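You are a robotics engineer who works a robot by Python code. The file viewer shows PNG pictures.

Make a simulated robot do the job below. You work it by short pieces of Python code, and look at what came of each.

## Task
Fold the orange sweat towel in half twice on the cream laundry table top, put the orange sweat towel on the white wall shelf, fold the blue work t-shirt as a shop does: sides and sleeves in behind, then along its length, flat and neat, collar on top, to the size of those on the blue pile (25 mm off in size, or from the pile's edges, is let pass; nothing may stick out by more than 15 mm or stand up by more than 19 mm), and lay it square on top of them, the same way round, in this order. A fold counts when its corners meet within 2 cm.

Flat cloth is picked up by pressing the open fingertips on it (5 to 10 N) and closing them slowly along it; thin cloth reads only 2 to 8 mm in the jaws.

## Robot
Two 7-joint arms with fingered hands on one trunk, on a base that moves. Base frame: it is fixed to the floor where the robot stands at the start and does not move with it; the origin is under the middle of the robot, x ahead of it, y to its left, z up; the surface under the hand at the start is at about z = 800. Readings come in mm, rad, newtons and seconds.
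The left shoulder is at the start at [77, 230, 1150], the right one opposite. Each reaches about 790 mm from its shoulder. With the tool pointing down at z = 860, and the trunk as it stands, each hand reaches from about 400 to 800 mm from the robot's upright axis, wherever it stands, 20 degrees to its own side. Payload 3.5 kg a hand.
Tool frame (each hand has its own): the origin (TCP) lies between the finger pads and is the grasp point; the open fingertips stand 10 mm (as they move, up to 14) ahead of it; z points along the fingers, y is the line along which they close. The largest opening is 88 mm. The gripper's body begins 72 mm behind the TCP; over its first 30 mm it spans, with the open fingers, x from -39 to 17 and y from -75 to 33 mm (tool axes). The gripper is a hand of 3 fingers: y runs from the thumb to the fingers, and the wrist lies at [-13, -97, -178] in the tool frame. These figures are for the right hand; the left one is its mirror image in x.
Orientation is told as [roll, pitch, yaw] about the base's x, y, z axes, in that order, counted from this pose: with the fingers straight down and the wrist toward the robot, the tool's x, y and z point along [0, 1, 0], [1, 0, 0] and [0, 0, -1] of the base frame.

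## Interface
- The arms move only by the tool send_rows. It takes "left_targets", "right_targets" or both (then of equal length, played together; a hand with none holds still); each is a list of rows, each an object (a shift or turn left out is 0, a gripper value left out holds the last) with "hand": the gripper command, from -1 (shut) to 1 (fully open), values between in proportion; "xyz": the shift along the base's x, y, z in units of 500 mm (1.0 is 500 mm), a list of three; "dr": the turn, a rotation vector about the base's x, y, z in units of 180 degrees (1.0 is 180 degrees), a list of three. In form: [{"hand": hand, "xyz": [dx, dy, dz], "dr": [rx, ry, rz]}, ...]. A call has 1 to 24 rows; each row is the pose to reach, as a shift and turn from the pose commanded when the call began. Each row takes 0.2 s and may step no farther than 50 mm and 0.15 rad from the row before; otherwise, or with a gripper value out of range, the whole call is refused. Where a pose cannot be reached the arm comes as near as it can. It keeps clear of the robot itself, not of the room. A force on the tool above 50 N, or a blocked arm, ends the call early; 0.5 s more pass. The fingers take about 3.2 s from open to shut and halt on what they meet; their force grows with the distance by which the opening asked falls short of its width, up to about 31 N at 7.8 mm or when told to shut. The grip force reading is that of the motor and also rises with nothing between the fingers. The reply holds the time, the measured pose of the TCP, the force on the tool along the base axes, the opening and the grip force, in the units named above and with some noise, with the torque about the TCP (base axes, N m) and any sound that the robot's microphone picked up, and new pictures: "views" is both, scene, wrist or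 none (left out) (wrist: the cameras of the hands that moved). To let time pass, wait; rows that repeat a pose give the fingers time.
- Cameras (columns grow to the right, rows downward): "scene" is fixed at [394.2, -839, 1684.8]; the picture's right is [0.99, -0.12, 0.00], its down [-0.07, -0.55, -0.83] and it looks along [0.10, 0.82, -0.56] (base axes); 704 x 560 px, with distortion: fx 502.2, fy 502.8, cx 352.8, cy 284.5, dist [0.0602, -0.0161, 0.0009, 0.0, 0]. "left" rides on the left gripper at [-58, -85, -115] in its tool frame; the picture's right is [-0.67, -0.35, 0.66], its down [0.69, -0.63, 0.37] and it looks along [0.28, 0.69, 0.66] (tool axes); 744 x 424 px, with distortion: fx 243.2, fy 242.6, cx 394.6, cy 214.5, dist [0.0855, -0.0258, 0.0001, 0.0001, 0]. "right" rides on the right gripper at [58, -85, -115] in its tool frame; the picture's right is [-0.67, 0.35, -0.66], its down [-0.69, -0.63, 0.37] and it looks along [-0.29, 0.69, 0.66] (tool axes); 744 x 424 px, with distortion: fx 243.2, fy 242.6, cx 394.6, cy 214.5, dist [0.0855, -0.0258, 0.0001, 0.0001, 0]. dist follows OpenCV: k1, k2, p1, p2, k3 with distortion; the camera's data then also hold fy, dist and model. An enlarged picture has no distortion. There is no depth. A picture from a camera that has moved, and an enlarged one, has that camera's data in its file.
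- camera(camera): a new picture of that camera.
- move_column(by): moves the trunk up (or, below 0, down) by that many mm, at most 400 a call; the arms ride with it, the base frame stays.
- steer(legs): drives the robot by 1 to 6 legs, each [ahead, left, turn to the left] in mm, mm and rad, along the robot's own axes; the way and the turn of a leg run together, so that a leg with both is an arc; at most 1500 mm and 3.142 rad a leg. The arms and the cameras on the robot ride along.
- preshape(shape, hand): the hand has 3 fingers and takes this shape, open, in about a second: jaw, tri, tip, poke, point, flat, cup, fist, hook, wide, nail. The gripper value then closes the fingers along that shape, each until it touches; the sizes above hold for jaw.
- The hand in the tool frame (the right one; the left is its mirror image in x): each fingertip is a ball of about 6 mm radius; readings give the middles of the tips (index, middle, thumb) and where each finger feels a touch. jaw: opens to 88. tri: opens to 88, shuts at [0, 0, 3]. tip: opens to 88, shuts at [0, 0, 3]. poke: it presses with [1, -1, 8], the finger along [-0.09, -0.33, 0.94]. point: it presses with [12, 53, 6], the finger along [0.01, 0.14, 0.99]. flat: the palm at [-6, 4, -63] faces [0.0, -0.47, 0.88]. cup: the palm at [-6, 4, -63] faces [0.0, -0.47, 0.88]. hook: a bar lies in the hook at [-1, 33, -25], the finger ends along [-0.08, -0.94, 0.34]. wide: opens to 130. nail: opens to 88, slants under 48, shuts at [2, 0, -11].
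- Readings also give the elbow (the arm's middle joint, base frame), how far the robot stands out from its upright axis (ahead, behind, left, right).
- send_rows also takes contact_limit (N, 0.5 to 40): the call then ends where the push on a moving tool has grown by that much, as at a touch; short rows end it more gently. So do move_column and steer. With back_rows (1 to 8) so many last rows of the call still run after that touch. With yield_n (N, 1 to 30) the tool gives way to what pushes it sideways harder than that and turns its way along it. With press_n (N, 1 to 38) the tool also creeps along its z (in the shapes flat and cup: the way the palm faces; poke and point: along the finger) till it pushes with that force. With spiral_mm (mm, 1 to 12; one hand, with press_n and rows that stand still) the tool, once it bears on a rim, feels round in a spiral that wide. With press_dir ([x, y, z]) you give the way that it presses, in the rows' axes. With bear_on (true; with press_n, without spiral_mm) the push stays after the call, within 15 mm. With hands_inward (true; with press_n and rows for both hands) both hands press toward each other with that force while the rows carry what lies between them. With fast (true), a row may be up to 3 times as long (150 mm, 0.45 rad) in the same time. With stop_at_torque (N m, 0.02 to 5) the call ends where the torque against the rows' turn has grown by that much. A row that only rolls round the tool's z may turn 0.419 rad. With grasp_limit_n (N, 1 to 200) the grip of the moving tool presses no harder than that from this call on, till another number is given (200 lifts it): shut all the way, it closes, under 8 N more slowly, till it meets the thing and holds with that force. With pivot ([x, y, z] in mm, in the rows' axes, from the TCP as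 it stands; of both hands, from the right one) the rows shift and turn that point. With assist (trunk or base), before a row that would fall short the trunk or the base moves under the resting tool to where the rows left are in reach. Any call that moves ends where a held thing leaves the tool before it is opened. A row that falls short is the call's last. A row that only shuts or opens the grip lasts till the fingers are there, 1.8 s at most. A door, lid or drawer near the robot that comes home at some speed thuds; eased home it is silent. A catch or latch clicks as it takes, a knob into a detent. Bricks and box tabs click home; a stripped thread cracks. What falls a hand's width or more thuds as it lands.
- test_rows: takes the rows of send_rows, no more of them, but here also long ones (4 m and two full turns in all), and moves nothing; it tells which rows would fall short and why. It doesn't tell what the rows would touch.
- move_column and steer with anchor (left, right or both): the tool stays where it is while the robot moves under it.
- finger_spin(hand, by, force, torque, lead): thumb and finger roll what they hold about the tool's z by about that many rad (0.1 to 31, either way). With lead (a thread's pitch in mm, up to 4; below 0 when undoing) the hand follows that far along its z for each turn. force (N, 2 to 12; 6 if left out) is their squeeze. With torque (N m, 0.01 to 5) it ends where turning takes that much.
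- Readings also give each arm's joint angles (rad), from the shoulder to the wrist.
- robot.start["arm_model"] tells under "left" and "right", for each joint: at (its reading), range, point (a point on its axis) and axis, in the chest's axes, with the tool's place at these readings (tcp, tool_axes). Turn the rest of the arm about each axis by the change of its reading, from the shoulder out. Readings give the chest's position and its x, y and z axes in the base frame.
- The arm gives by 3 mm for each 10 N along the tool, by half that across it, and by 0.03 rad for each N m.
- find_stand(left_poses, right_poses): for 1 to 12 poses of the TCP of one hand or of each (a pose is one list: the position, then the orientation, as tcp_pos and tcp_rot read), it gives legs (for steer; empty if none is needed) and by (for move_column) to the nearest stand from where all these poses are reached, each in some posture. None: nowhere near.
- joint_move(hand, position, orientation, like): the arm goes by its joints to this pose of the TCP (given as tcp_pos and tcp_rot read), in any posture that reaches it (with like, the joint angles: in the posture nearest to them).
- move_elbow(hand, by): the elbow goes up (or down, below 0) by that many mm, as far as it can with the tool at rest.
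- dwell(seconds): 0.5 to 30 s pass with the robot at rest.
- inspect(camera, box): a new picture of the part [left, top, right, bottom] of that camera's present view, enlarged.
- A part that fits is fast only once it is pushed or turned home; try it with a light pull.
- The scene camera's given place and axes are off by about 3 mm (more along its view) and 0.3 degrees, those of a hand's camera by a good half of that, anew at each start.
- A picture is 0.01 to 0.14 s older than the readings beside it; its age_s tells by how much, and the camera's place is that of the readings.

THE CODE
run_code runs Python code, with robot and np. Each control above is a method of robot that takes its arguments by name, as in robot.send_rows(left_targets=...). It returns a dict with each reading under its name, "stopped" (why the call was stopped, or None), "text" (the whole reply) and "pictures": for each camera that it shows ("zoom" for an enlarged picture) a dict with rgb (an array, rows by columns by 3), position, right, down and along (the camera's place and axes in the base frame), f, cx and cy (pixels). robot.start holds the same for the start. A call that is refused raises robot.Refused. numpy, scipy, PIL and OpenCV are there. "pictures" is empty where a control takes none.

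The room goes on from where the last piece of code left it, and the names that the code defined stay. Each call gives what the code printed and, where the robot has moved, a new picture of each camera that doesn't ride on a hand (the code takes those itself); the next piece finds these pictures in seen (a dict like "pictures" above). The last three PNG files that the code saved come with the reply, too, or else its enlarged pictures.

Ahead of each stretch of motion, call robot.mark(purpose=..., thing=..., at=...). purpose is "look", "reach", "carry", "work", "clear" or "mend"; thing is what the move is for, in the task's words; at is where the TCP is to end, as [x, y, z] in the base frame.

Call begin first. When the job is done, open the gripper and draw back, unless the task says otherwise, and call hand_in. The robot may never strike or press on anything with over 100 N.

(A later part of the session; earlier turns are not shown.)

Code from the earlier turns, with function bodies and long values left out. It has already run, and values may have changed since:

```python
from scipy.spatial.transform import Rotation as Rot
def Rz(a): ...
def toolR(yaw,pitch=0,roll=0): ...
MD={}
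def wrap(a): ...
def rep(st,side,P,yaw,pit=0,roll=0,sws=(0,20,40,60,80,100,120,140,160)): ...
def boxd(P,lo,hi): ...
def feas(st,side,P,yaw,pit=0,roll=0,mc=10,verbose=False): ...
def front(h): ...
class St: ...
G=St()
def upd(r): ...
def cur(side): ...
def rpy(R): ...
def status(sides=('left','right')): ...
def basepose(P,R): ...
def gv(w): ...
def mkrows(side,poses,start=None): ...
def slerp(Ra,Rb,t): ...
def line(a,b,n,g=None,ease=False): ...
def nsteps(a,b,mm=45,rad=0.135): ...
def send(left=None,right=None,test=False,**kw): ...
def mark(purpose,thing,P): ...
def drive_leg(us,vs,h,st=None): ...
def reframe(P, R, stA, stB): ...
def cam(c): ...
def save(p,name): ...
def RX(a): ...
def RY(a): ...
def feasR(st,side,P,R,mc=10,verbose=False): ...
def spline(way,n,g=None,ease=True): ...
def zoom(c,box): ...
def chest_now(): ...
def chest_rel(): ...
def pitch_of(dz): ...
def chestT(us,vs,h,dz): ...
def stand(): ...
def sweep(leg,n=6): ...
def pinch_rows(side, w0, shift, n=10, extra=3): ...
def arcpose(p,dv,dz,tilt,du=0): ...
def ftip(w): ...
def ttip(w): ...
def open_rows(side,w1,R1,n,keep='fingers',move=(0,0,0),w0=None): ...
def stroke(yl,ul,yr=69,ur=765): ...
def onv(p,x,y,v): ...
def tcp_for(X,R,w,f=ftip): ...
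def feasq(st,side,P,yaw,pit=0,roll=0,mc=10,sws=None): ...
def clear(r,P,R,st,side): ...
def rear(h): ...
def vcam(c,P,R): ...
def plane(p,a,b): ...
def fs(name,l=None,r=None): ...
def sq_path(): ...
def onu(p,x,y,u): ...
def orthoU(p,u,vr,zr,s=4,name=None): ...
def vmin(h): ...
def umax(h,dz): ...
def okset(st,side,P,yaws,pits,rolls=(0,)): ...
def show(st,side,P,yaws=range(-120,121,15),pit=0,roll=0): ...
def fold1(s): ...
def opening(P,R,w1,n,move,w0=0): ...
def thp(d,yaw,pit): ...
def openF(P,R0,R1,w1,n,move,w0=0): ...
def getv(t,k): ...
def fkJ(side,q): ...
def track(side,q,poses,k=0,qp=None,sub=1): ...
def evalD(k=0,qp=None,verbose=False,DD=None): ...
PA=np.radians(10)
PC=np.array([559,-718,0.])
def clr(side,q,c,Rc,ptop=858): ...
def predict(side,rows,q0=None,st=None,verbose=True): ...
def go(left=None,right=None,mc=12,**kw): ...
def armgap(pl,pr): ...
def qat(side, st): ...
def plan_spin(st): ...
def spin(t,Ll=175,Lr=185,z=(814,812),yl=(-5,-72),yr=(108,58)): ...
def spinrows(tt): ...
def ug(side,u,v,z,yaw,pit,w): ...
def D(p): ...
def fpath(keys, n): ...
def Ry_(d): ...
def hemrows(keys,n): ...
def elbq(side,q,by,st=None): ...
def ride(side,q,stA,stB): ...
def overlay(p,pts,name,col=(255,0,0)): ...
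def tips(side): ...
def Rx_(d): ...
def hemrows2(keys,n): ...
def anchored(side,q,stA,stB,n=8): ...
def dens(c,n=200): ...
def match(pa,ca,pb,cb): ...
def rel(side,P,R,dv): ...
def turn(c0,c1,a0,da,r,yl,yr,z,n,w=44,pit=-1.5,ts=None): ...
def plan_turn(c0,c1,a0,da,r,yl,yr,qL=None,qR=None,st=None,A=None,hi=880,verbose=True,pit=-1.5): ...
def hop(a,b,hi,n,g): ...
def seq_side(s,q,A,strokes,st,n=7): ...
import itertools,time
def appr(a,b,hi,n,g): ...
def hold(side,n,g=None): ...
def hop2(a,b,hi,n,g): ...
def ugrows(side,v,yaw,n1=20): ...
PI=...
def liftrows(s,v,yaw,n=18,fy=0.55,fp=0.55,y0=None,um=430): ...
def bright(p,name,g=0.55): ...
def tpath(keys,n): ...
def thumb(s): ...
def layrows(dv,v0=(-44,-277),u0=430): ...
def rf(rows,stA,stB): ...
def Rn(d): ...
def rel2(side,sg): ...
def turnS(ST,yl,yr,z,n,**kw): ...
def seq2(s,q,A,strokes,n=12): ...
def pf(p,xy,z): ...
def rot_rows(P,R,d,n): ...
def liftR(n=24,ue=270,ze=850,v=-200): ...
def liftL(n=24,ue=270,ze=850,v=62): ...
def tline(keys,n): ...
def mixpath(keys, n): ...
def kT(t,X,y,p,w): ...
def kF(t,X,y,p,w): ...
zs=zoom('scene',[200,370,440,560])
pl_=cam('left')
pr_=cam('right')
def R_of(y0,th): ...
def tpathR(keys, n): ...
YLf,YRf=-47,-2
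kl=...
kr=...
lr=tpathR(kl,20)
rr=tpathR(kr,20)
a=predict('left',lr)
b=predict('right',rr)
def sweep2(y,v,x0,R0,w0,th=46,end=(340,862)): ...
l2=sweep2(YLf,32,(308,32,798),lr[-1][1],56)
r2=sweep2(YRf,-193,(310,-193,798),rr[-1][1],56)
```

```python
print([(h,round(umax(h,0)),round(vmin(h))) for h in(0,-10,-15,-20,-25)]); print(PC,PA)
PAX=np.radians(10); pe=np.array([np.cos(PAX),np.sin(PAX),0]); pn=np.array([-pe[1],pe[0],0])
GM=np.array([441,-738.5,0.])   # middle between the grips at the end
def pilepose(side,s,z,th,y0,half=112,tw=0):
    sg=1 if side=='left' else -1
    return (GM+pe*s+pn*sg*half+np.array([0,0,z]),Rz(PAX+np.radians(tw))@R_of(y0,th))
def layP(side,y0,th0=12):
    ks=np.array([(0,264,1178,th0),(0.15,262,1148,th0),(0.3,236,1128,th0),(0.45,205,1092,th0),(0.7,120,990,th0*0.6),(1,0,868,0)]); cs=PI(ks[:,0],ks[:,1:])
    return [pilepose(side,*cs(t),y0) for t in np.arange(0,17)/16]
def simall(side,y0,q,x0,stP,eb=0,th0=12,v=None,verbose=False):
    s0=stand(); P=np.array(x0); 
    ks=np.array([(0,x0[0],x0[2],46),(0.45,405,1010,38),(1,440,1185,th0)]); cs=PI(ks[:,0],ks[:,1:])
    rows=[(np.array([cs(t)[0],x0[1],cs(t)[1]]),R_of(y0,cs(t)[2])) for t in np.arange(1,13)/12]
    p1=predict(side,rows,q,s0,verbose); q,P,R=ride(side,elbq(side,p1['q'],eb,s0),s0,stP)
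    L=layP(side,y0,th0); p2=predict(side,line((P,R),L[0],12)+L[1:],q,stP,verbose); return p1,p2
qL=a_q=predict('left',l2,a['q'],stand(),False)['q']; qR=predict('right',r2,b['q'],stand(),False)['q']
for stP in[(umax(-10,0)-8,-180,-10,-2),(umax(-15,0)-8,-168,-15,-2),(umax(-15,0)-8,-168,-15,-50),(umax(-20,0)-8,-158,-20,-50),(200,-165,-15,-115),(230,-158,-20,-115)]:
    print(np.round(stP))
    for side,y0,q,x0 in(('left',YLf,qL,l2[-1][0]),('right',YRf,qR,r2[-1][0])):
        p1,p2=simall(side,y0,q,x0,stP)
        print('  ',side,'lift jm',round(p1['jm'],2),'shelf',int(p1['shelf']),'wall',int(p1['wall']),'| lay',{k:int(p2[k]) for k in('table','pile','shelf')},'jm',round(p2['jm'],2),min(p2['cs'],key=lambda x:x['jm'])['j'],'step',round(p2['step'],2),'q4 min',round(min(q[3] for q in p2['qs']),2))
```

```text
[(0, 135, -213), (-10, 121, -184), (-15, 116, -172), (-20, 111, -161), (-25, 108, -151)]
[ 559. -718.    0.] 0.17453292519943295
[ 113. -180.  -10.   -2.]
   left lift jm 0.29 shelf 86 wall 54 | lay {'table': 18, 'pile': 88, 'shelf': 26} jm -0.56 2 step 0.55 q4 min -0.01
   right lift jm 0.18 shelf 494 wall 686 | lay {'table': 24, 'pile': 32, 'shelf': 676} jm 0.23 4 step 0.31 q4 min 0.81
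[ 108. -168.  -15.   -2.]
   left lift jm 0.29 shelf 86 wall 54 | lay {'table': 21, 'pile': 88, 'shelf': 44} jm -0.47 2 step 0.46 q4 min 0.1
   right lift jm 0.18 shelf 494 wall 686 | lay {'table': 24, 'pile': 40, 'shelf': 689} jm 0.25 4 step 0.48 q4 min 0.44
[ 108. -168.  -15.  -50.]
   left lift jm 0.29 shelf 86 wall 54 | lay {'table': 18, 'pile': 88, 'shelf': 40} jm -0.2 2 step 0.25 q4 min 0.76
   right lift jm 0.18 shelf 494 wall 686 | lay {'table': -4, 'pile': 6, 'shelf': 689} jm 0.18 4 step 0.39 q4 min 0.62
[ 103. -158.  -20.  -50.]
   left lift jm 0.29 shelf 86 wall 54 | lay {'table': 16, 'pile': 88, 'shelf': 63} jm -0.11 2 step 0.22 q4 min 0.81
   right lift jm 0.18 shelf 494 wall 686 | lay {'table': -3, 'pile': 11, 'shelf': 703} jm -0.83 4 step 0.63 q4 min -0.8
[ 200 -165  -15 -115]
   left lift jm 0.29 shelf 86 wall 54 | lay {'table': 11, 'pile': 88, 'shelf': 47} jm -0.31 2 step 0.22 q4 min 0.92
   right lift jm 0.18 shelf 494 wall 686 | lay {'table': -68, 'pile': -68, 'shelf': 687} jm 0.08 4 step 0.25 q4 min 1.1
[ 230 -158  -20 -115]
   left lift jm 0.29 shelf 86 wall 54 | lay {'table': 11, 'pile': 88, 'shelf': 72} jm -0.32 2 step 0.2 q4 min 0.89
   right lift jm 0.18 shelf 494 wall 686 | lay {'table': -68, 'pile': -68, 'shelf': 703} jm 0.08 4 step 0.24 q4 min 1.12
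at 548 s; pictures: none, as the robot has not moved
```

```python
from scipy.optimize import least_squares as _ls
def q_at(side,P,R,st,seeds):
    c,Rc=chestT(*st); out=[]
    for q0 in seeds:
        P0,R0,_,_=fkJ(side,q0); P1,R1=Rc.T@(P-c),Rc.T@R
        q=track(side,q0,[(P0+(P1-P0)*i/10,slerp(R0,R1,i/10)) for i in range(1,11)])[-1]
        if np.linalg.norm(fkJ(side,q)[0]-P1)<2: out.append(q)
    return out
def swiv(side,q,ang_):
    # move along the self-motion by ang_ (rad of joint path)
    P0,R0,_,_=fkJ(side,q); n0=None; q=np.array(q,float)
    for i in range(int(abs(ang_)/0.04)):
        _,_,J,pts=fkJ(side,q); n=np.linalg.svd(J)[2][-1]
        if n0 is None:
            if (fkJ(side,q+n*1e-3)[3][3]-pts[3])@np.array([0,1 if side=='left' else -1,1])*ang_<0: n=-n
        elif n@n0<0: n=-n
        n0=n; q=track(side,q+0.04*n,[(P0,R0)])[0]
    return q
def best_lay(side,y0,stP,th0=12):
    L=layP(side,y0,th0); seed=np.array([1.4,0.5,-0.8,1.2,1.5,-0.9,0.8]); res=[]
    for q in q_at(side,L[0][0],L[0][1],stP,[seed]):
        for a_ in np.arange(-1.6,1.61,0.4):
            q1=swiv(side,q,a_); p=predict(side,L,q1,stP,False)
            sc=min(min(p['table'],p['pile'],p['shelf'])/150,p['jm'],(min(x[3] for x in p['qs'])-0.3)); res.append((round(sc,2),round(p['jm'],2),int(min(p['table'],p['pile'])),round(p['step'],2),np.round(p['cs'][0]['E']).tolist()))
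    res=[r for r in res if r[3]<0.45]
    return max(res) if res else None
t0=time.time()
for stP in[(110,-168,-15,-2),(110,-168,-15,-50),(105,-157,-20,-2),(105,-157,-20,-50),(200,-157,-20,-115),(230,-140,-30,-115)]:
    print(stP)
    for side,ys in(('left',(-47,-60)),('right',(-2,-15))):
        for y0 in ys: print('   ',side,y0,best_lay(side,y0,stP))
print(time.time()-t0)
```

```text
(110, -168, -15, -2)
    left -47 (np.float64(-0.45), np.float64(-0.45), 20, np.float64(0.43), [473.0, -176.0, 1132.0])
    left -60 (np.float64(-0.1), np.float64(-0.1), -6, np.float64(0.16), [501.0, -139.0, 1166.0])
    right -2 (np.float64(0.16), np.float64(0.45), 24, np.float64(0.1), [357.0, -622.0, 1138.0])
    right -15 (np.float64(0.19), np.float64(0.73), 27, np.float64(0.11), [344.0, -625.0, 1062.0])
(110, -168, -15, -50)
    left -47 (np.float64(-0.19), np.float64(-0.19), 14, np.float64(0.15), [499.0, -170.0, 1139.0])
    left -60 (np.float64(-0.05), np.float64(0.01), -6, np.float64(0.1), [521.0, -137.0, 1153.0])
    right -2 (np.float64(0.16), np.float64(0.56), 24, np.float64(0.1), [356.0, -651.0, 1080.0])
    right -15 (np.float64(0.19), np.float64(0.67), 27, np.float64(0.11), [338.0, -664.0, 1034.0])
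(105, -157, -20, -2)
    left -47 (np.float64(-0.18), np.float64(-0.18), 21, np.float64(0.19), [493.0, -168.0, 1156.0])
    left -60 (np.float64(-0.05), np.float64(-0.02), -6, np.float64(0.15), [517.0, -136.0, 1164.0])
    right -2 None
    right -15 (np.float64(0.19), np.float64(0.62), 27, np.float64(0.1), [348.0, -590.0, 1112.0])
(105, -157, -20, -50)
    left -47 (np.float64(-0.1), np.float64(-0.1), 12, np.float64(0.15), [516.0, -170.0, 1136.0])
    left -60 (np.float64(-0.05), np.float64(0.09), -6, np.float64(0.1), [537.0, -135.0, 1151.0])
    right -2 None
    right -15 (np.float64(0.19), np.float64(0.73), 27, np.float64(0.11), [335.0, -638.0, 1060.0])
(200, -157, -20, -115)
    left -47 (np.float64(-0.23), np.float64(-0.23), 9, np.float64(0.15), [593.0, -173.0, 1162.0])
    left -60 (np.float64(-0.05), np.float64(-0.05), -6, np.float64(0.11), [630.0, -144.0, 1145.0])
    right -2 (np.float64(0.16), np.float64(0.21), 24, np.float64(0.16), [353.0, -710.0, 1023.0])
    right -15 (np.float64(0.19), np.float64(0.46), 27, np.float64(0.2), [318.0, -720.0, 1022.0])
(230, -140, -30, -115)
    left -47 (np.float64(-0.16), np.float64(-0.16), 0, np.float64(0.16), [665.0, -210.0, 1118.0])
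    left -60 (np.float64(-0.05), np.float64(0.02), -6, np.float64(0.12), [686.0, -163.0, 1148.0])
    right -2 (np.float64(0.16), np.float64(0.19), 24, np.float64(0.15), [359.0, -688.0, 1035.0])
    right -15 (np.float64(0.19), np.float64(0.43), 27, np.float64(0.18), [327.0, -701.0, 1020.0])
9.804075717926025
at 548 s; pictures: none, as the robot has not moved
```

```python
def bestq(side,P,R,st,mc=8):
    c,Rr=chestT(*st); q0=None; best=None
    if np.linalg.norm(P+R@MD[side]['wt']-(c+Rr@MD[side]['pt'][1]))>590: return None
    seed=np.array([1.3,0.4,-0.8,1.2,1.5,-0.9,0.8]); qs=q_at(side,P,R,st,[seed])
    if not qs: return None
    q=qs[0]
    for sgn in(1,-1):
        qq=q.copy()
        for k in range(9):
            x=clr(side,qq,c,Rr); X=x['X'][:-2]; rad=x['rad'][:-2]
            cl=min((boxd(X,(328,-920,770),(1064,543,803))-rad).min(),x['pile'])
            if cl>mc and (best is None or min(x['jm'],qq[3]-0.35)>best[0]): best=(round(min(x['jm'],qq[3]-0.35),2),x['j'],qq.copy())
            qq=swiv(side,qq,sgn*0.3)
    return best
t0=time.time()
stands=[(105,-157,-20,-50),(60,-157,-20,-50),(105,-148,-25,-50),(100,-140,-30,-50),(100,-130,-40,-50),(160,-140,-30,-115),(200,-130,-40,-115),(240,-128,-50,-115),(160,-128,-50,-115)]
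for st in stands:
    o=[]
    for y0,th in[(-47,0),(-47,25),(-62,0),(-62,25)]:
        b_=bestq('left',*pilepose('left',0,868,th,y0),st); o.append(None if b_ is None else float(b_[0]))
    o2=[]
    for y0 in(-2,-20,-35):
        for s_,z_,th in((264,1165,5),(0,868,10)):
            b_=bestq('right',*pilepose('right',s_,z_,th,y0),st); o2.append(None if b_ is None else float(b_[0]))
    print(st,'L end',o,'R hang/end',o2)
print(time.time()-t0)
```

```text
(105, -157, -20, -50) L end [-0.1, -0.0, 0.12, 0.17] R hang/end [None, 0.83, 0.65, 1.02, 0.84, 0.82]
(60, -157, -20, -50) L end [-0.03, 0.08, 0.19, 0.24] R hang/end [None, 0.72, 0.28, 1.07, 0.55, 0.9]
(105, -148, -25, -50) L end [-0.02, 0.08, 0.2, 0.25] R hang/end [None, 0.72, 0.44, 1.08, 0.67, 0.89]
(100, -140, -30, -50) L end [0.09, 0.18, 0.29, 0.33] R hang/end [None, 0.57, None, 1.0, 0.4, 0.99]
(100, -130, -40, -50) L end [0.3, 0.35, 0.48, 0.48] R hang/end [None, None, None, 0.75, None, 1.0]
(160, -140, -30, -115) L end [0.05, 0.1, 0.24, 0.25] R hang/end [0.11, 0.8, 0.69, 0.87, 0.88, 0.66]
(200, -130, -40, -115) L end [0.13, 0.11, 0.31, 0.31] R hang/end [None, 0.85, 0.57, 0.92, 0.79, 0.72]
(240, -128, -50, -115) L end [None, None, 0.22, -0.1] R hang/end [None, 0.8, 0.44, 0.96, 0.69, 0.78]
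(160, -128, -50, -115) L end [-0.15, None, 0.38, 0.13] R hang/end [None, 0.63, None, 1.0, None, 0.92]
12.916677474975586
at 548 s; pictures: none, as the robot has not moved
```

```python
def grip_plan(yl,yr,th=46):
    kl=[(0,thumb('left'),cur('left')[1],85),(0.12,thumb('left')+np.array([-4,1,14]),cur('left')[1],86),(0.28,(282,68,772),toolR(-34,-48),86),(0.48,(290,62,749),toolR(yl+6,-64),86),(0.67,(317,33,749),toolR(yl,-70),86),(0.83,(314,32,775),toolR(yl,-70),70),(1,(308,32,798),toolR(yl,-66),56)]
    kr=[(0,thumb('right'),cur('right')[1],87),(0.12,thumb('right')+np.array([-4,0,16]),cur('right')[1],87),(0.28,(280,-193,770),toolR(2,-48),87),(0.48,(288,-190,749),toolR(yr+3,-64),86),(0.67,(317,-193,749),toolR(yr,-70),86),(0.83,(315,-193,775),toolR(yr,-70),70),(1,(310,-193,798),toolR(yr,-66),56)]
    return tpathR(kl,22),tpathR(kr,22)
for yl,yr in[(-52,-8),(-57,-14),(-62,-20)]:
    print('---',yl,yr); lr,rr=grip_plan(yl,yr)
    a=predict('left',lr); b=predict('right',rr)
    l2=sweep2(yl,32,(308,32,798),lr[-1][1],56); r2=sweep2(yr,-193,(310,-193,798),rr[-1][1],56)
    predict('left',l2,a['q'],stand()); predict('right',r2,b['q'],stand())
    send(left=lr[1::2]+l2,right=rr[1::2]+r2,test=True)
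```

```text
--- -52 -8
 pred left {'table': 67, 'pile': 711, 'shelf': 304, 'wall': 85, 'jm': 0.21} j 4 E [-74. 276. 836.] q [-0.05  0.4  -0.25  1.92 -1.05  0.69  1.1 ] step 0.33
 pred right {'table': 138, 'pile': 306, 'shelf': 592, 'wall': 667, 'jm': 0.2} j 4 E [ -43. -417.  829.] q [ 0.07  0.41 -0.9   2.01 -1.25 -1.33  1.99] step 0.24
 pred left {'table': 74, 'pile': 759, 'shelf': 168, 'wall': 50, 'jm': 0.36} j 4 E [ 131.  416. 1054.] q [ 0.9   1.27 -1.19  2.12 -0.48 -0.16  2.39] step 0.24
 pred right {'table': 154, 'pile': 375, 'shelf': 498, 'wall': 666, 'jm': 0.19} j 4 E [  31. -276.  818.] q [ 0.3  -0.08 -0.41  2.27  0.04 -1.89  0.89] step 0.17
every row is in reach
--- -57 -14
 pred left {'table': 53, 'pile': 711, 'shelf': 304, 'wall': 85, 'jm': 0.21} j 4 E [-59. 288. 840.] q [-0.    0.45 -0.26  1.88 -1.04  0.78  1.09] step 0.36
 pred right {'table': 138, 'pile': 306, 'shelf': 592, 'wall': 647, 'jm': 0.2} j 4 E [ -47. -392.  822.] q [ 0.06  0.33 -0.89  1.98 -1.26 -1.41  1.98] step 0.24
 pred left {'table': 59, 'pile': 765, 'shelf': 183, 'wall': 54, 'jm': 0.39} j 7 E [ 116.  415. 1023.] q [ 0.74  1.21 -1.    2.05 -0.84  0.03  2.61] step 0.21
 pred right {'table': 152, 'pile': 391, 'shelf': 479, 'wall': 646, 'jm': 0.22} j 2 E [  23. -248.  822.] q [ 0.29 -0.18 -0.43  2.22 -0.15 -1.85  0.83] step 0.16
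every row is in reach
--- -62 -20
 pred left {'table': 39, 'pile': 711, 'shelf': 304, 'wall': 86, 'jm': 0.21} j 4 E [-43. 298. 844.] q [ 0.05  0.49 -0.27  1.84 -1.02  0.86  1.08] step 0.38
 pred right {'table': 138, 'pile': 306, 'shelf': 576, 'wall': 628, 'jm': 0.2} j 4 E [ -50. -368.  817.] q [ 0.06  0.24 -0.87  1.93 -1.28 -1.49  1.97] step 0.24
 pred left {'table': 45, 'pile': 769, 'shelf': 200, 'wall': 64, 'jm': 0.44} j 7 E [ 95. 405. 978.] q [ 0.56  1.09 -0.75  1.98 -0.99  0.27  2.56] step 0.18
 pred right {'table': 147, 'pile': 406, 'shelf': 461, 'wall': 627, 'jm': 0.15} j 2 E [  18. -228.  827.] q [ 0.28 -0.25 -0.44  2.17 -0.32 -1.83  0.81] step 0.16
every row is in reach
at 551 s; pictures: scene
```

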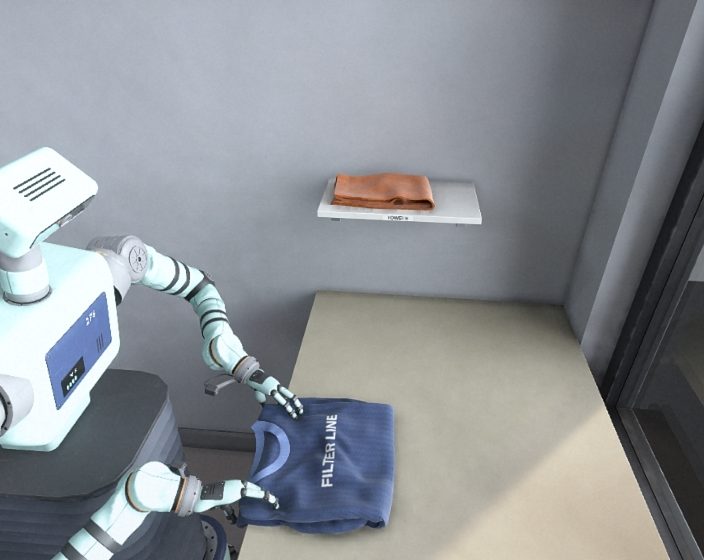

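```python
mark('reach','blue work t-shirt',(340,32,866))
r=upd(robot.move_elbow(hand='right',by=70)); print(r['stopped'])
lr,rr=grip_plan(-45,-5)
go(left=lr,right=rr,mc=14)
zl=zoom('left',[350,110,640,380]); bright(zl,'zl.png',0.6)
zr=zoom('right',[150,130,440,390]); bright(zr,'zr.png',0.6)
zs=zoom('scene',[200,370,440,560]); save(zs,'zs.png')
```

```text
None
 pred left {'table': 85, 'pile': 709, 'shelf': 302, 'wall': 84, 'jm': 0.21} j 4 E [-94. 255. 832.] q [-0.11  0.33 -0.25  1.98 -1.08  0.58  1.09] step 0.3
 pred right {'table': 137, 'pile': 206, 'shelf': 591, 'wall': 677, 'jm': 0.19} j 4 E [  70. -467.  871.] q [ 0.46  0.65 -1.31  2.05 -0.77 -1.88  2.28] step 0.18
every row is in reach
t 557.0 stopped None stand [-97.6 -78.1   0.1  -2. ]
  left [317.8  23.6 826.7] rpy [  0.2 -65.1 -44.8] F [ 0.7 -0.1 -0.1] w 54.3 gf 0.0 el [-90. 265. 835.] q [-0.1   0.37 -0.27  1.98 -1.01  0.54  1.06]
  right [ 322.4 -194.5  825.7] rpy [ -0.  -64.9  -5. ] F [-1.6 -2.3 -0.5] w 54.6 gf 0.1 el [  69. -467.  870.] q [ 0.45  0.65 -1.3   2.04 -0.78 -1.87  2.28]
at 558 s; pictures: scene, zl.png, zr.png, zs.png
```

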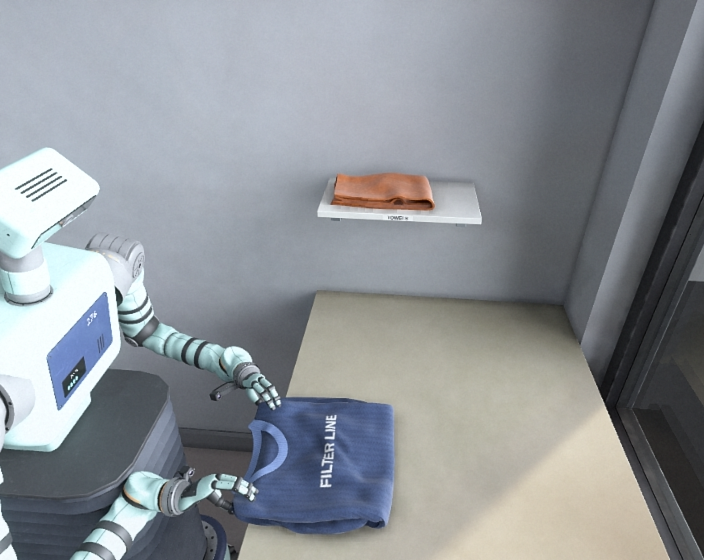

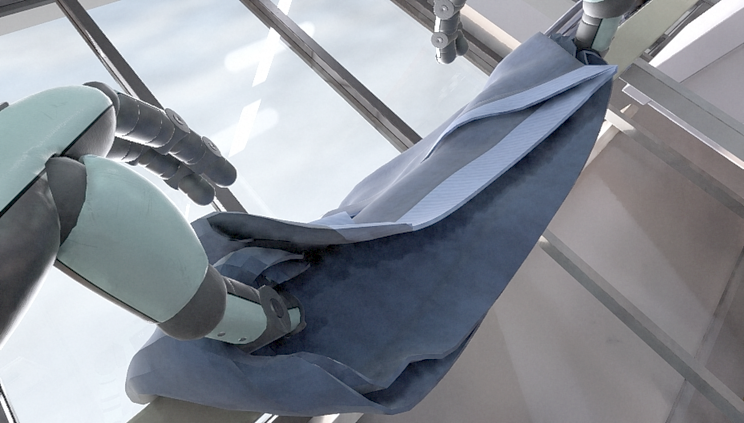

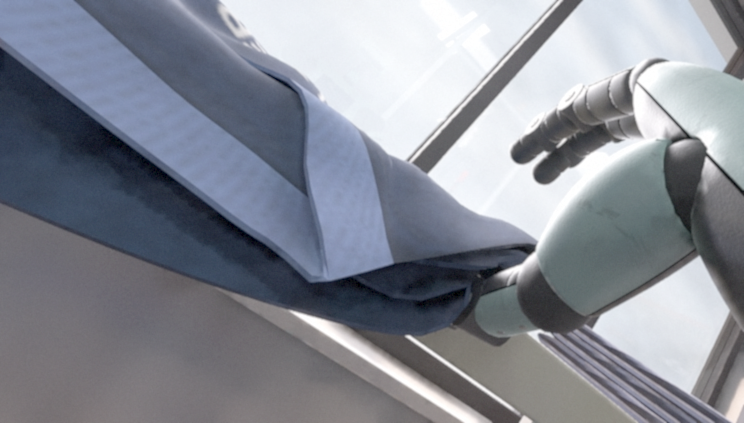

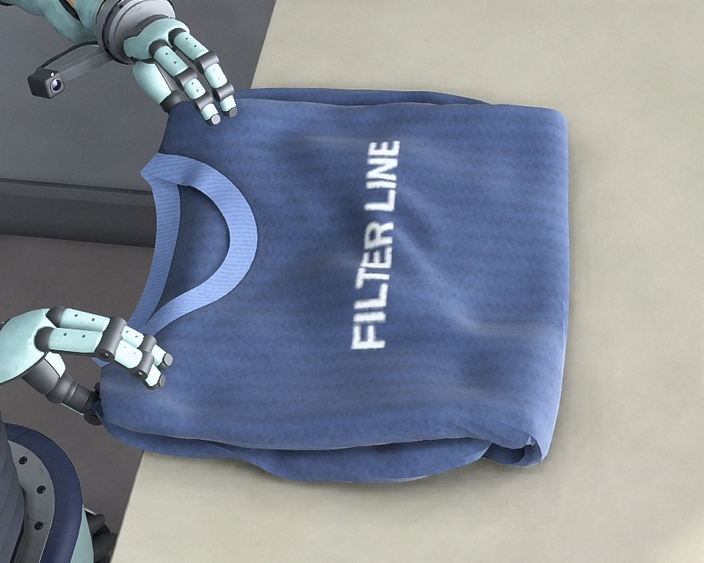

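```python
pl_=cam('left'); pr_=cam('right'); bright(pl_,'l.png',0.6); bright(pr_,'r.png',0.6)
zr2=zoom('right',[0,20,200,260]); bright(zr2,'zr.png',0.6)
for xy in[(135,398),(220,410),(310,413),(405,412),(440,370),(480,320),(550,220)]: print(xy,[np.round(onu(zl,*xy,u)) for u in(300,310,320)])
```

```text
(135, 398) [array([300.,  83., 803.]), array([310.,  83., 803.]), array([320.,  83., 804.])]
(220, 410) [array([300.,  66., 787.]), array([310.,  65., 786.]), array([320.,  64., 785.])]
(310, 413) [array([300.,  46., 771.]), array([310.,  43., 769.]), array([320.,  41., 767.])]
(405, 412) [array([300.,  23., 754.]), array([310.,  19., 751.]), array([320.,  14., 747.])]
(440, 370) [array([300.,   5., 754.]), array([310.,  -1., 751.]), array([320.,  -7., 747.])]
(480, 320) [array([300., -19., 755.]), array([310., -28., 751.]), array([320., -36., 748.])]
(550, 220) [array([300., -81., 758.]), array([310., -94., 755.]), array([ 320., -107.,  752.])]
at 558 s; pictures: l.png, r.png, zr.png
```

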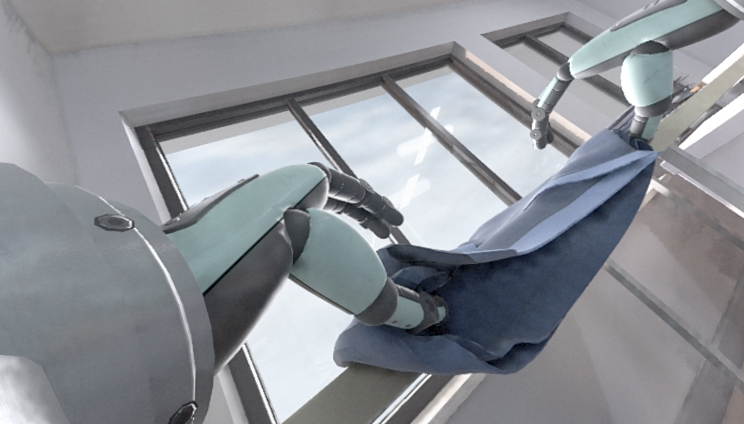

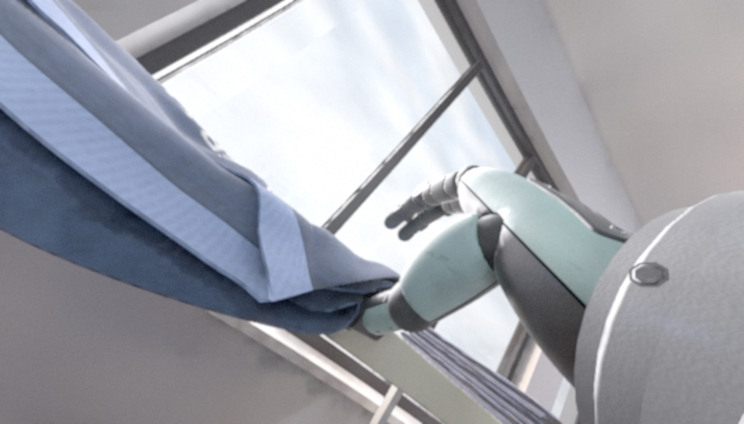

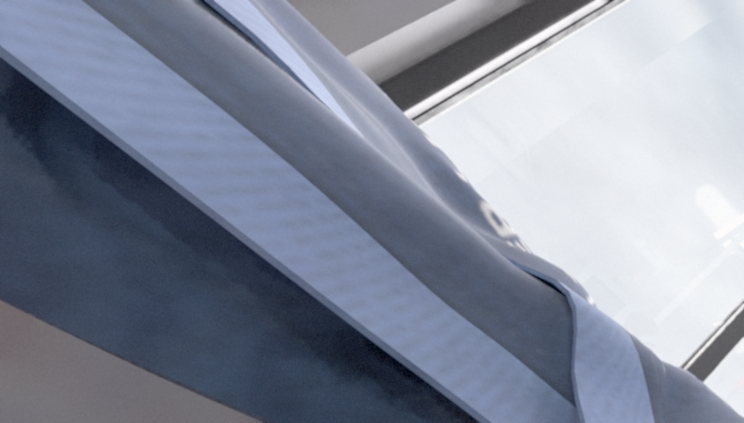

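```python
kl=[(0,thumb('left'),cur('left')[1],54),(0.35,(296,40,784),toolR(-42,-68),66),(0.7,(274,48,762),toolR(-36,-74),82),(1,(276,44,734),toolR(-32,-78),88)]
lr=tpathR(kl,9)
mark('mend','blue work t-shirt',(330,24,780))
go(left=lr,mc=14)
zl=zoom('left',[350,90,640,360]); bright(zl,'zl.png',0.6)
zs=zoom('scene',[220,370,340,470]); save(zs,'zs.png')
```

```text
pred left {'table': 101, 'pile': 752, 'shelf': 369, 'wall': 209, 'jm': 0.42} j 2 E [-145.  165.  832.] q [-0.28  0.02 -0.13  1.75 -0.91  1.01  0.41] step 0.1
every row is in reach
t 560.2 stopped None stand [-97.6 -78.1   0.1  -2. ]
  left [283.9  40.  783.4] rpy [ -0.2 -78.3 -32.2] F [-0.   0.2  0.9] w 80.7 gf 0.0 el [-140.  187.  831.] q [-0.26  0.1  -0.19  1.74 -0.76  0.97  0.33]
at 561 s; pictures: scene, zl.png, zs.png
```

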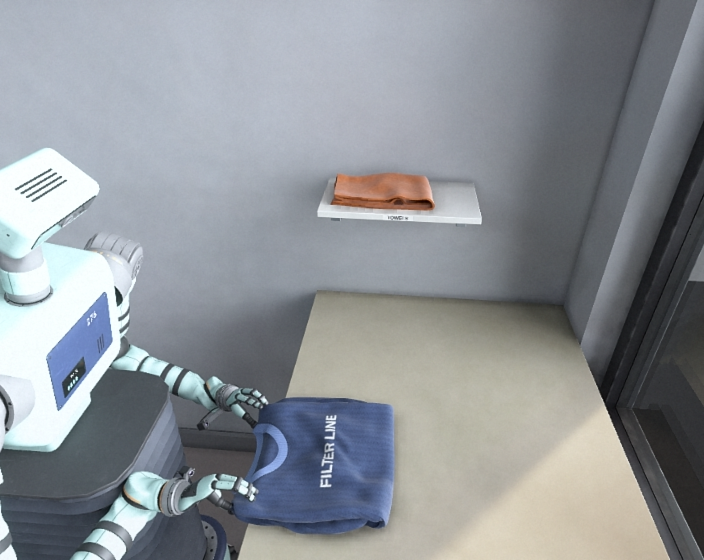

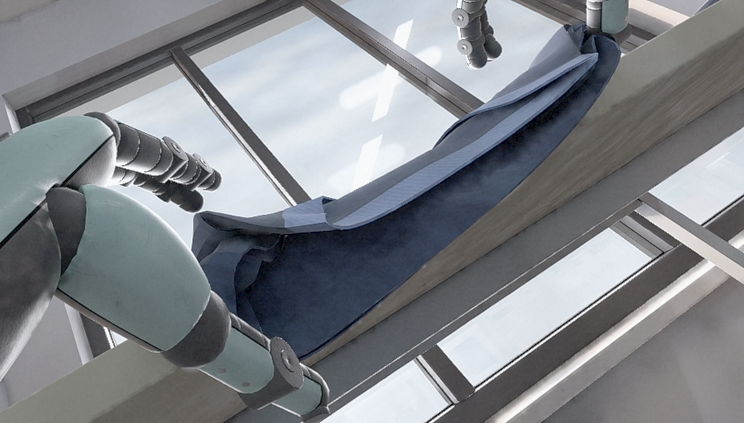

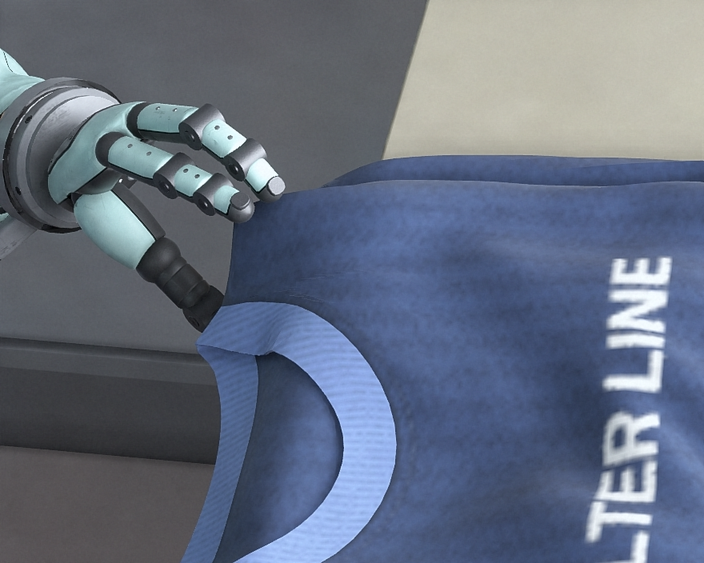

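```python
for xy in[(305,358),(340,335),(390,292),(470,225)]: print(xy,[np.round(onu(zl,*xy,u)) for u in(300,310,320)])
print(np.round(thumb('left')), G.last['left_grip_width'])
zl2=zoom('left',[400,200,520,330]); bright(zl2,'zl.png',0.5)
```

```text
(305, 358) [array([300.,  35., 746.]), array([310.,  33., 747.]), array([320.,  32., 749.])]
(340, 335) [array([300.,  19., 746.]), array([310.,  16., 748.]), array([320.,  13., 749.])]
(390, 292) [array([300.,  -9., 750.]), array([310., -13., 751.]), array([320., -17., 753.])]
(470, 225) [array([300., -57., 755.]), array([310., -64., 757.]), array([320., -72., 759.])]
[278.  44. 737.] 80.7
at 563 s; pictures: zl.png
```

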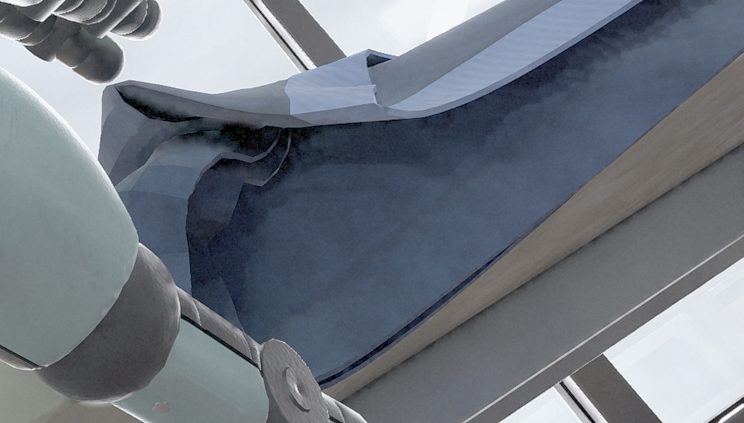

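```python
kl=[(0,thumb('left'),cur('left')[1],86),(0.12,(284,42,729),toolR(-32,-83),88),(0.36,(322,35,729),toolR(-32,-84),88),(0.56,(321,34,752),toolR(-34,-80),80),(0.78,(308,33,777),toolR(-40,-73),66),(1,(295,33,799),toolR(-45,-66),56)]
lr=tpathR(kl,17)
go(left=lr,mc=14)
zl=zoom('left',[350,110,640,380]); bright(zl,'zl.png',0.6)
zr=zoom('right',[250,200,450,380]); bright(zr,'zr.png',0.6)
zs=zoom('scene',[200,370,440,560]); save(zs,'zs.png')
```

```text
pred left {'table': 108, 'pile': 732, 'shelf': 371, 'wall': 183, 'jm': 0.45} j 2 E [-96. 287. 845.] q [-0.12  0.45 -0.33  2.01 -0.79  0.49  0.9 ] step 0.09
every row is in reach
t 568.4 stopped None stand [-97.6 -78.1   0.1  -2. ]
  left [302.8  25.2 831.1] rpy [ -0.4 -65.7 -44.3] F [-0.4 -1.3  0.6] w 54.6 gf 0.1 el [-80. 318. 858.] q [-0.08  0.58 -0.44  2.02 -0.37  0.4   0.58]
at 569 s; pictures: scene, zl.png, zr.png, zs.png
```

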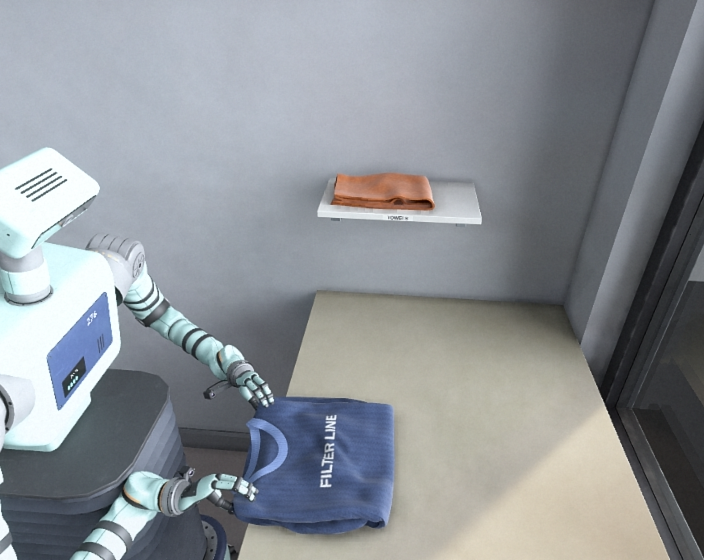

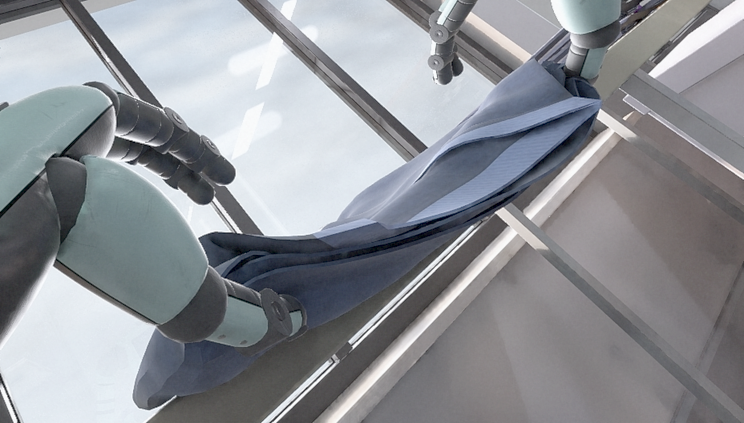

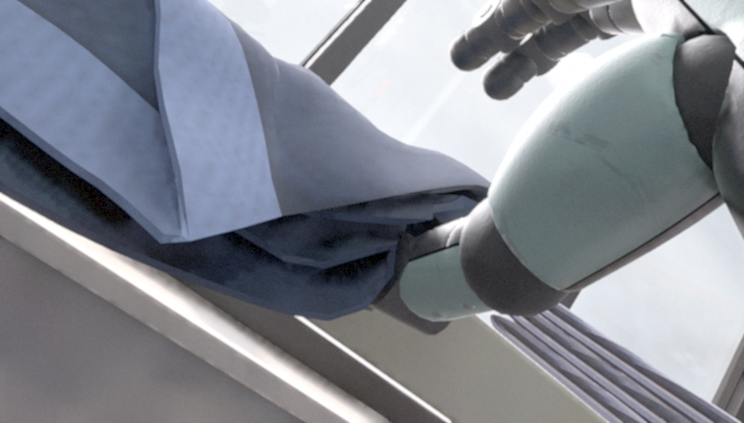

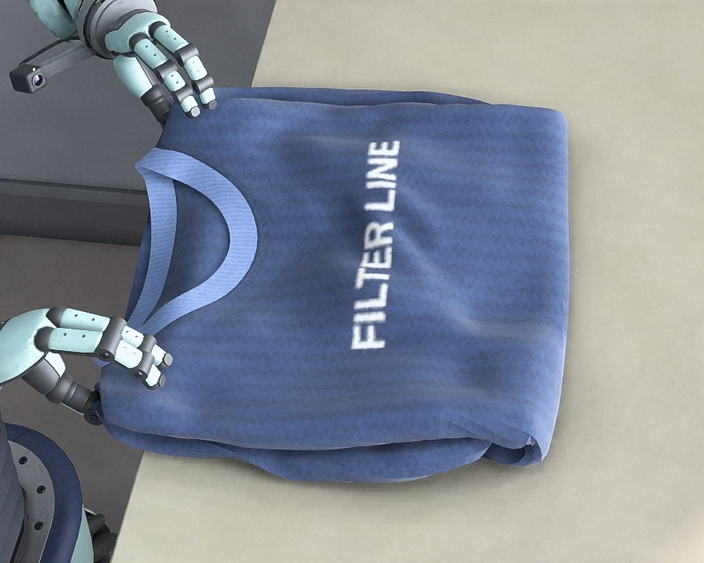

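```python
YLf,YRf=-60,-18
def sweep3(side,y0,y1,th=44):
    x0=thumb(side); R0=cur(side)[1]
    return tpathR([(0,x0,R0,55),(0.35,x0+np.array([4,0,28]),R_of(y0+(y1-y0)*0.5,th*0.3),52),(0.7,x0+np.array([17,0,52]),R_of(y0+(y1-y0)*0.9,th*0.72),48),(1,x0+np.array([31,0,64]),R_of(y1,th),46)],11)
l2=sweep3('left',-45,YLf); r2=sweep3('right',-5,YRf)
mark('reach','blue work t-shirt',l2[-1][0])
go(left=l2,right=r2,mc=14)
zl=zoom('left',[330,130,600,380]); bright(zl,'zl.png',0.6)
zr=zoom('right',[200,140,470,390]); bright(zr,'zr.png',0.6)
zs=zoom('scene',[200,370,440,560]); save(zs,'zs.png')
```

```text
pred left {'table': 74, 'pile': 763, 'shelf': 191, 'wall': 49, 'jm': 0.37} j 4 E [ 104.  420. 1023.] q [ 0.71  1.22 -0.99  2.07  0.23  0.09  1.47] step 0.1
 pred right {'table': 138, 'pile': 257, 'shelf': 471, 'wall': 634, 'jm': 0.25} j 4 E [  94. -347.  839.] q [ 0.5   0.21 -0.66  2.21  0.24 -2.28  1.47] step 0.12
every row is in reach
t 571.9 stopped None stand [-97.6 -78.1   0.1  -2. ]
  left [348.7  22.4 879.8] rpy [-43.8 -29.8 -26. ] F [0.2 0.9 1.2] w 45.9 gf 0.1 el [ 105.  419. 1022.] q [ 0.71  1.22 -0.99  2.07  0.25  0.08  1.45]
  right [ 366.9 -197.4  869.9] rpy [-13.6 -20.7  -8.1] F [ 1.2 -3.8  0.1] w 46.5 gf 0.1 el [  95. -351.  839.] q [ 0.5   0.22 -0.66  2.21  0.25 -2.29  1.49]
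at 573 s; pictures: scene, zl.png, zr.png, zs.png
```

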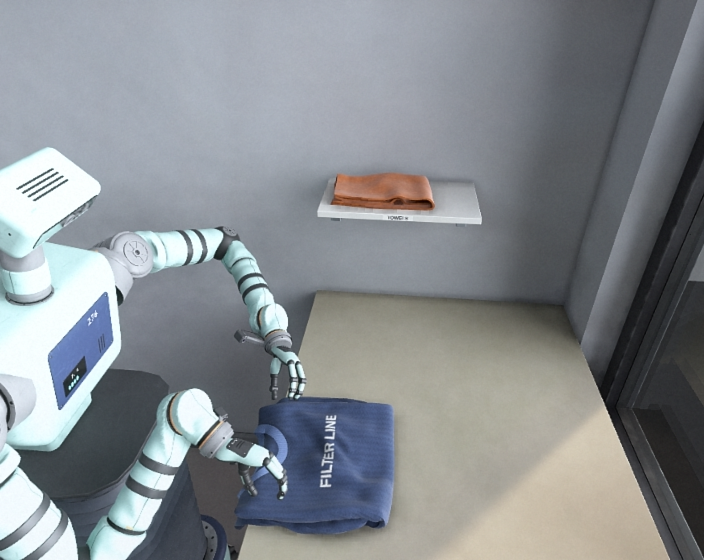

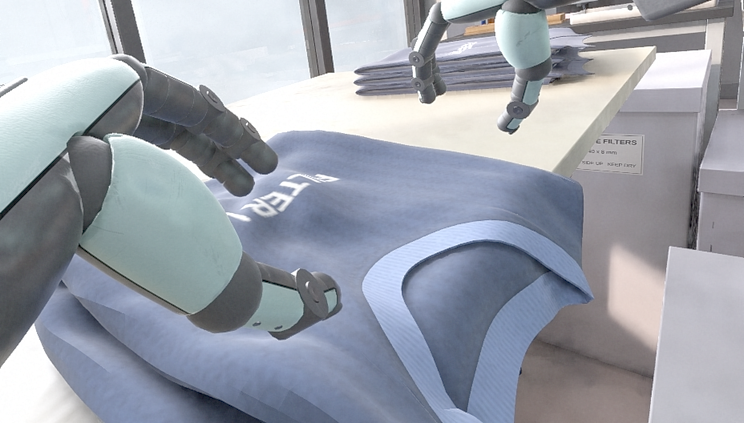

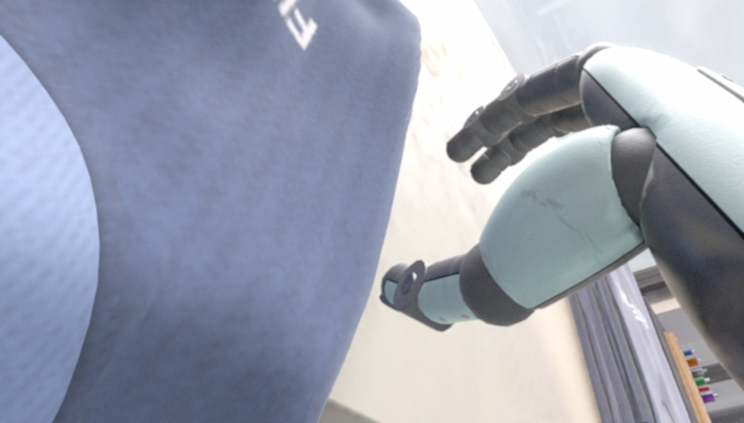

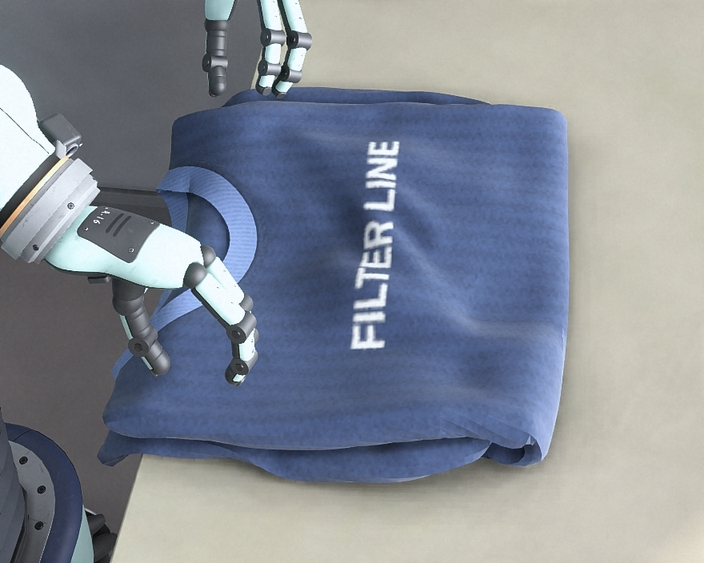

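```python
kl=[(0,thumb('left'),cur('left')[1],46),(0.3,(292,42,856),R_of(-50,18),62),(0.55,(262,46,812),toolR(-38,-70),80),(0.8,(264,44,755),toolR(-33,-79),88),(1,(276,42,729),toolR(-32,-83),88)]
kr=[(0,thumb('right'),cur('right')[1],46),(0.3,(305,-195,856),R_of(-10,18),62),(0.55,(272,-197,814),toolR(0,-66),80),(0.8,(272,-197,762),toolR(4,-72),88),(1,(280,-196,739),toolR(5,-76),88)]
lr=tpathR(kl,17); rr=tpathR(kr,17)
mark('mend','blue work t-shirt',(316,30,822))
go(left=lr,right=rr,mc=14)
zl=zoom('left',[350,90,640,360]); bright(zl,'zl.png',0.6)
zr=zoom('right',[130,120,420,390]); bright(zr,'zr.png',0.6)
zs=zoom('scene',[200,370,440,560]); save(zs,'zs.png')
```

```text
pred left {'table': 81, 'pile': 752, 'shelf': 204, 'wall': 47, 'jm': 0.24} j 4 E [-130.  204.  830.] q [-0.22  0.16 -0.26  1.65 -0.6   1.09  0.11] step 0.15
 pred right {'table': 146, 'pile': 253, 'shelf': 485, 'wall': 639, 'jm': 0.14} j 4 E [  51. -477.  871.] q [ 0.4   0.69 -1.42  1.83 -1.1  -1.86  2.59] step 0.16
every row is in reach
t 577.1 stopped None stand [-97.6 -78.1   0.1  -2. ]
  left [279.   40.1 778.8] rpy [  1.  -82.9 -33. ] F [1.  0.3 0.2] w 83.1 gf 0.0 el [-125.  218.  830.] q [-0.21  0.21 -0.31  1.65 -0.5   1.07  0.05]
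  right [ 290.  -195.6  789.4] rpy [  1.5 -75.7   3.3] F [-0.5 -3.  -0.2] w 81.6 gf 0.0 el [  52. -478.  870.] q [ 0.4   0.69 -1.41  1.83 -1.1  -1.86  2.59]
at 578 s; pictures: scene, zl.png, zr.png, zs.png
```

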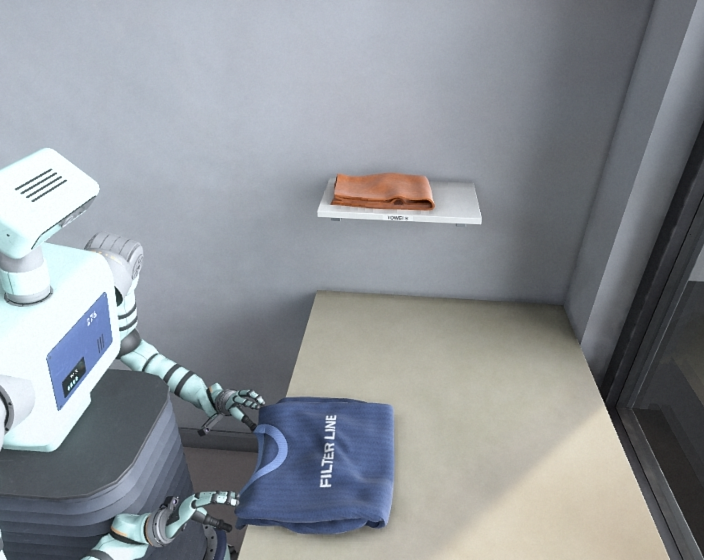

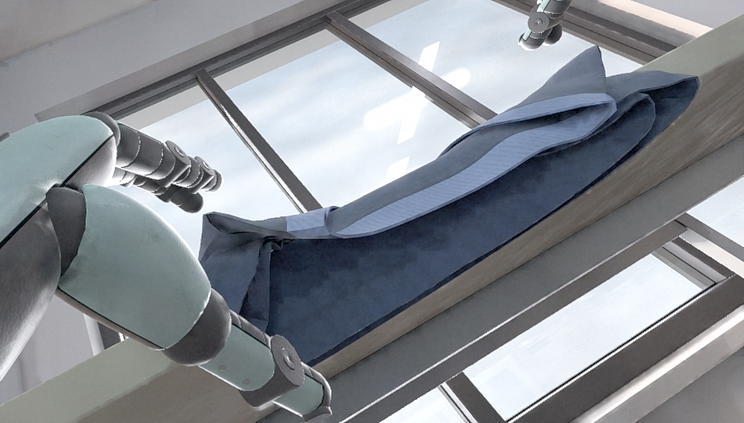

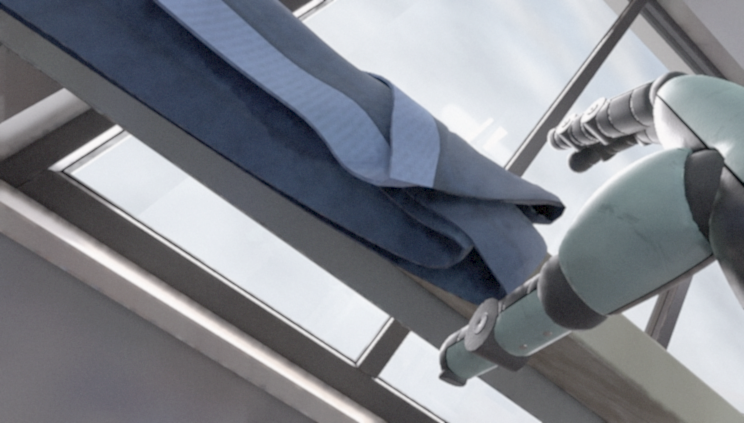

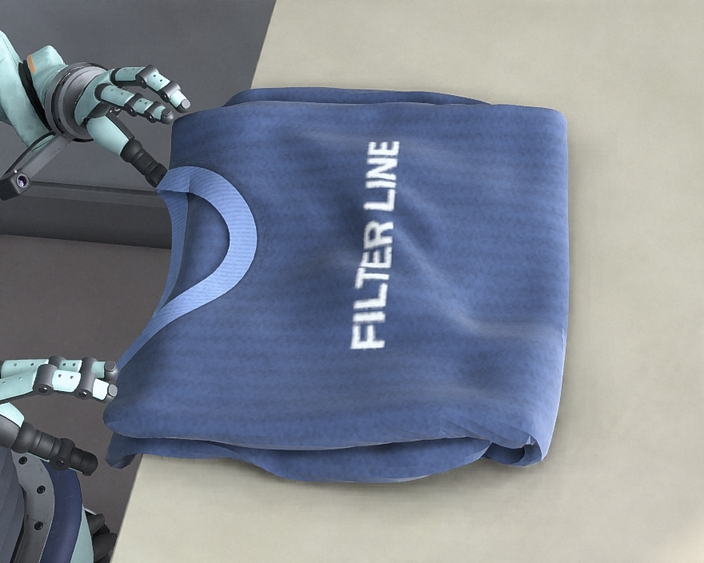

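```python
import inspect as _insp
print(stand()); status(['left','right'])
ps=cam('scene'); pl=cam('left'); pr=cam('right')
save(pl,'l.png'); save(pr,'r.png')
pz=zoom('scene',[150,280,420,500]); save(pz,'z.png')
```

```text
(np.float64(-97.64165426129293), np.float64(-78.06540432943481), np.float64(0.05115383004339549), -2.0)
t 577.1 stopped None stand [-97.6 -78.1   0.1  -2. ]
  left [279.   40.1 778.8] rpy [  1.  -82.9 -33. ] F [1.  0.3 0.2] w 83.1 gf 0.0 el [-125.  218.  830.] q [-0.21  0.21 -0.31  1.65 -0.5   1.07  0.05]
  right [ 290.  -195.6  789.4] rpy [  1.5 -75.7   3.3] F [-0.5 -3.  -0.2] w 81.6 gf 0.0 el [  52. -478.  870.] q [ 0.4   0.69 -1.41  1.83 -1.1  -1.86  2.59]
at 580 s; pictures: l.png, r.png, z.png
```

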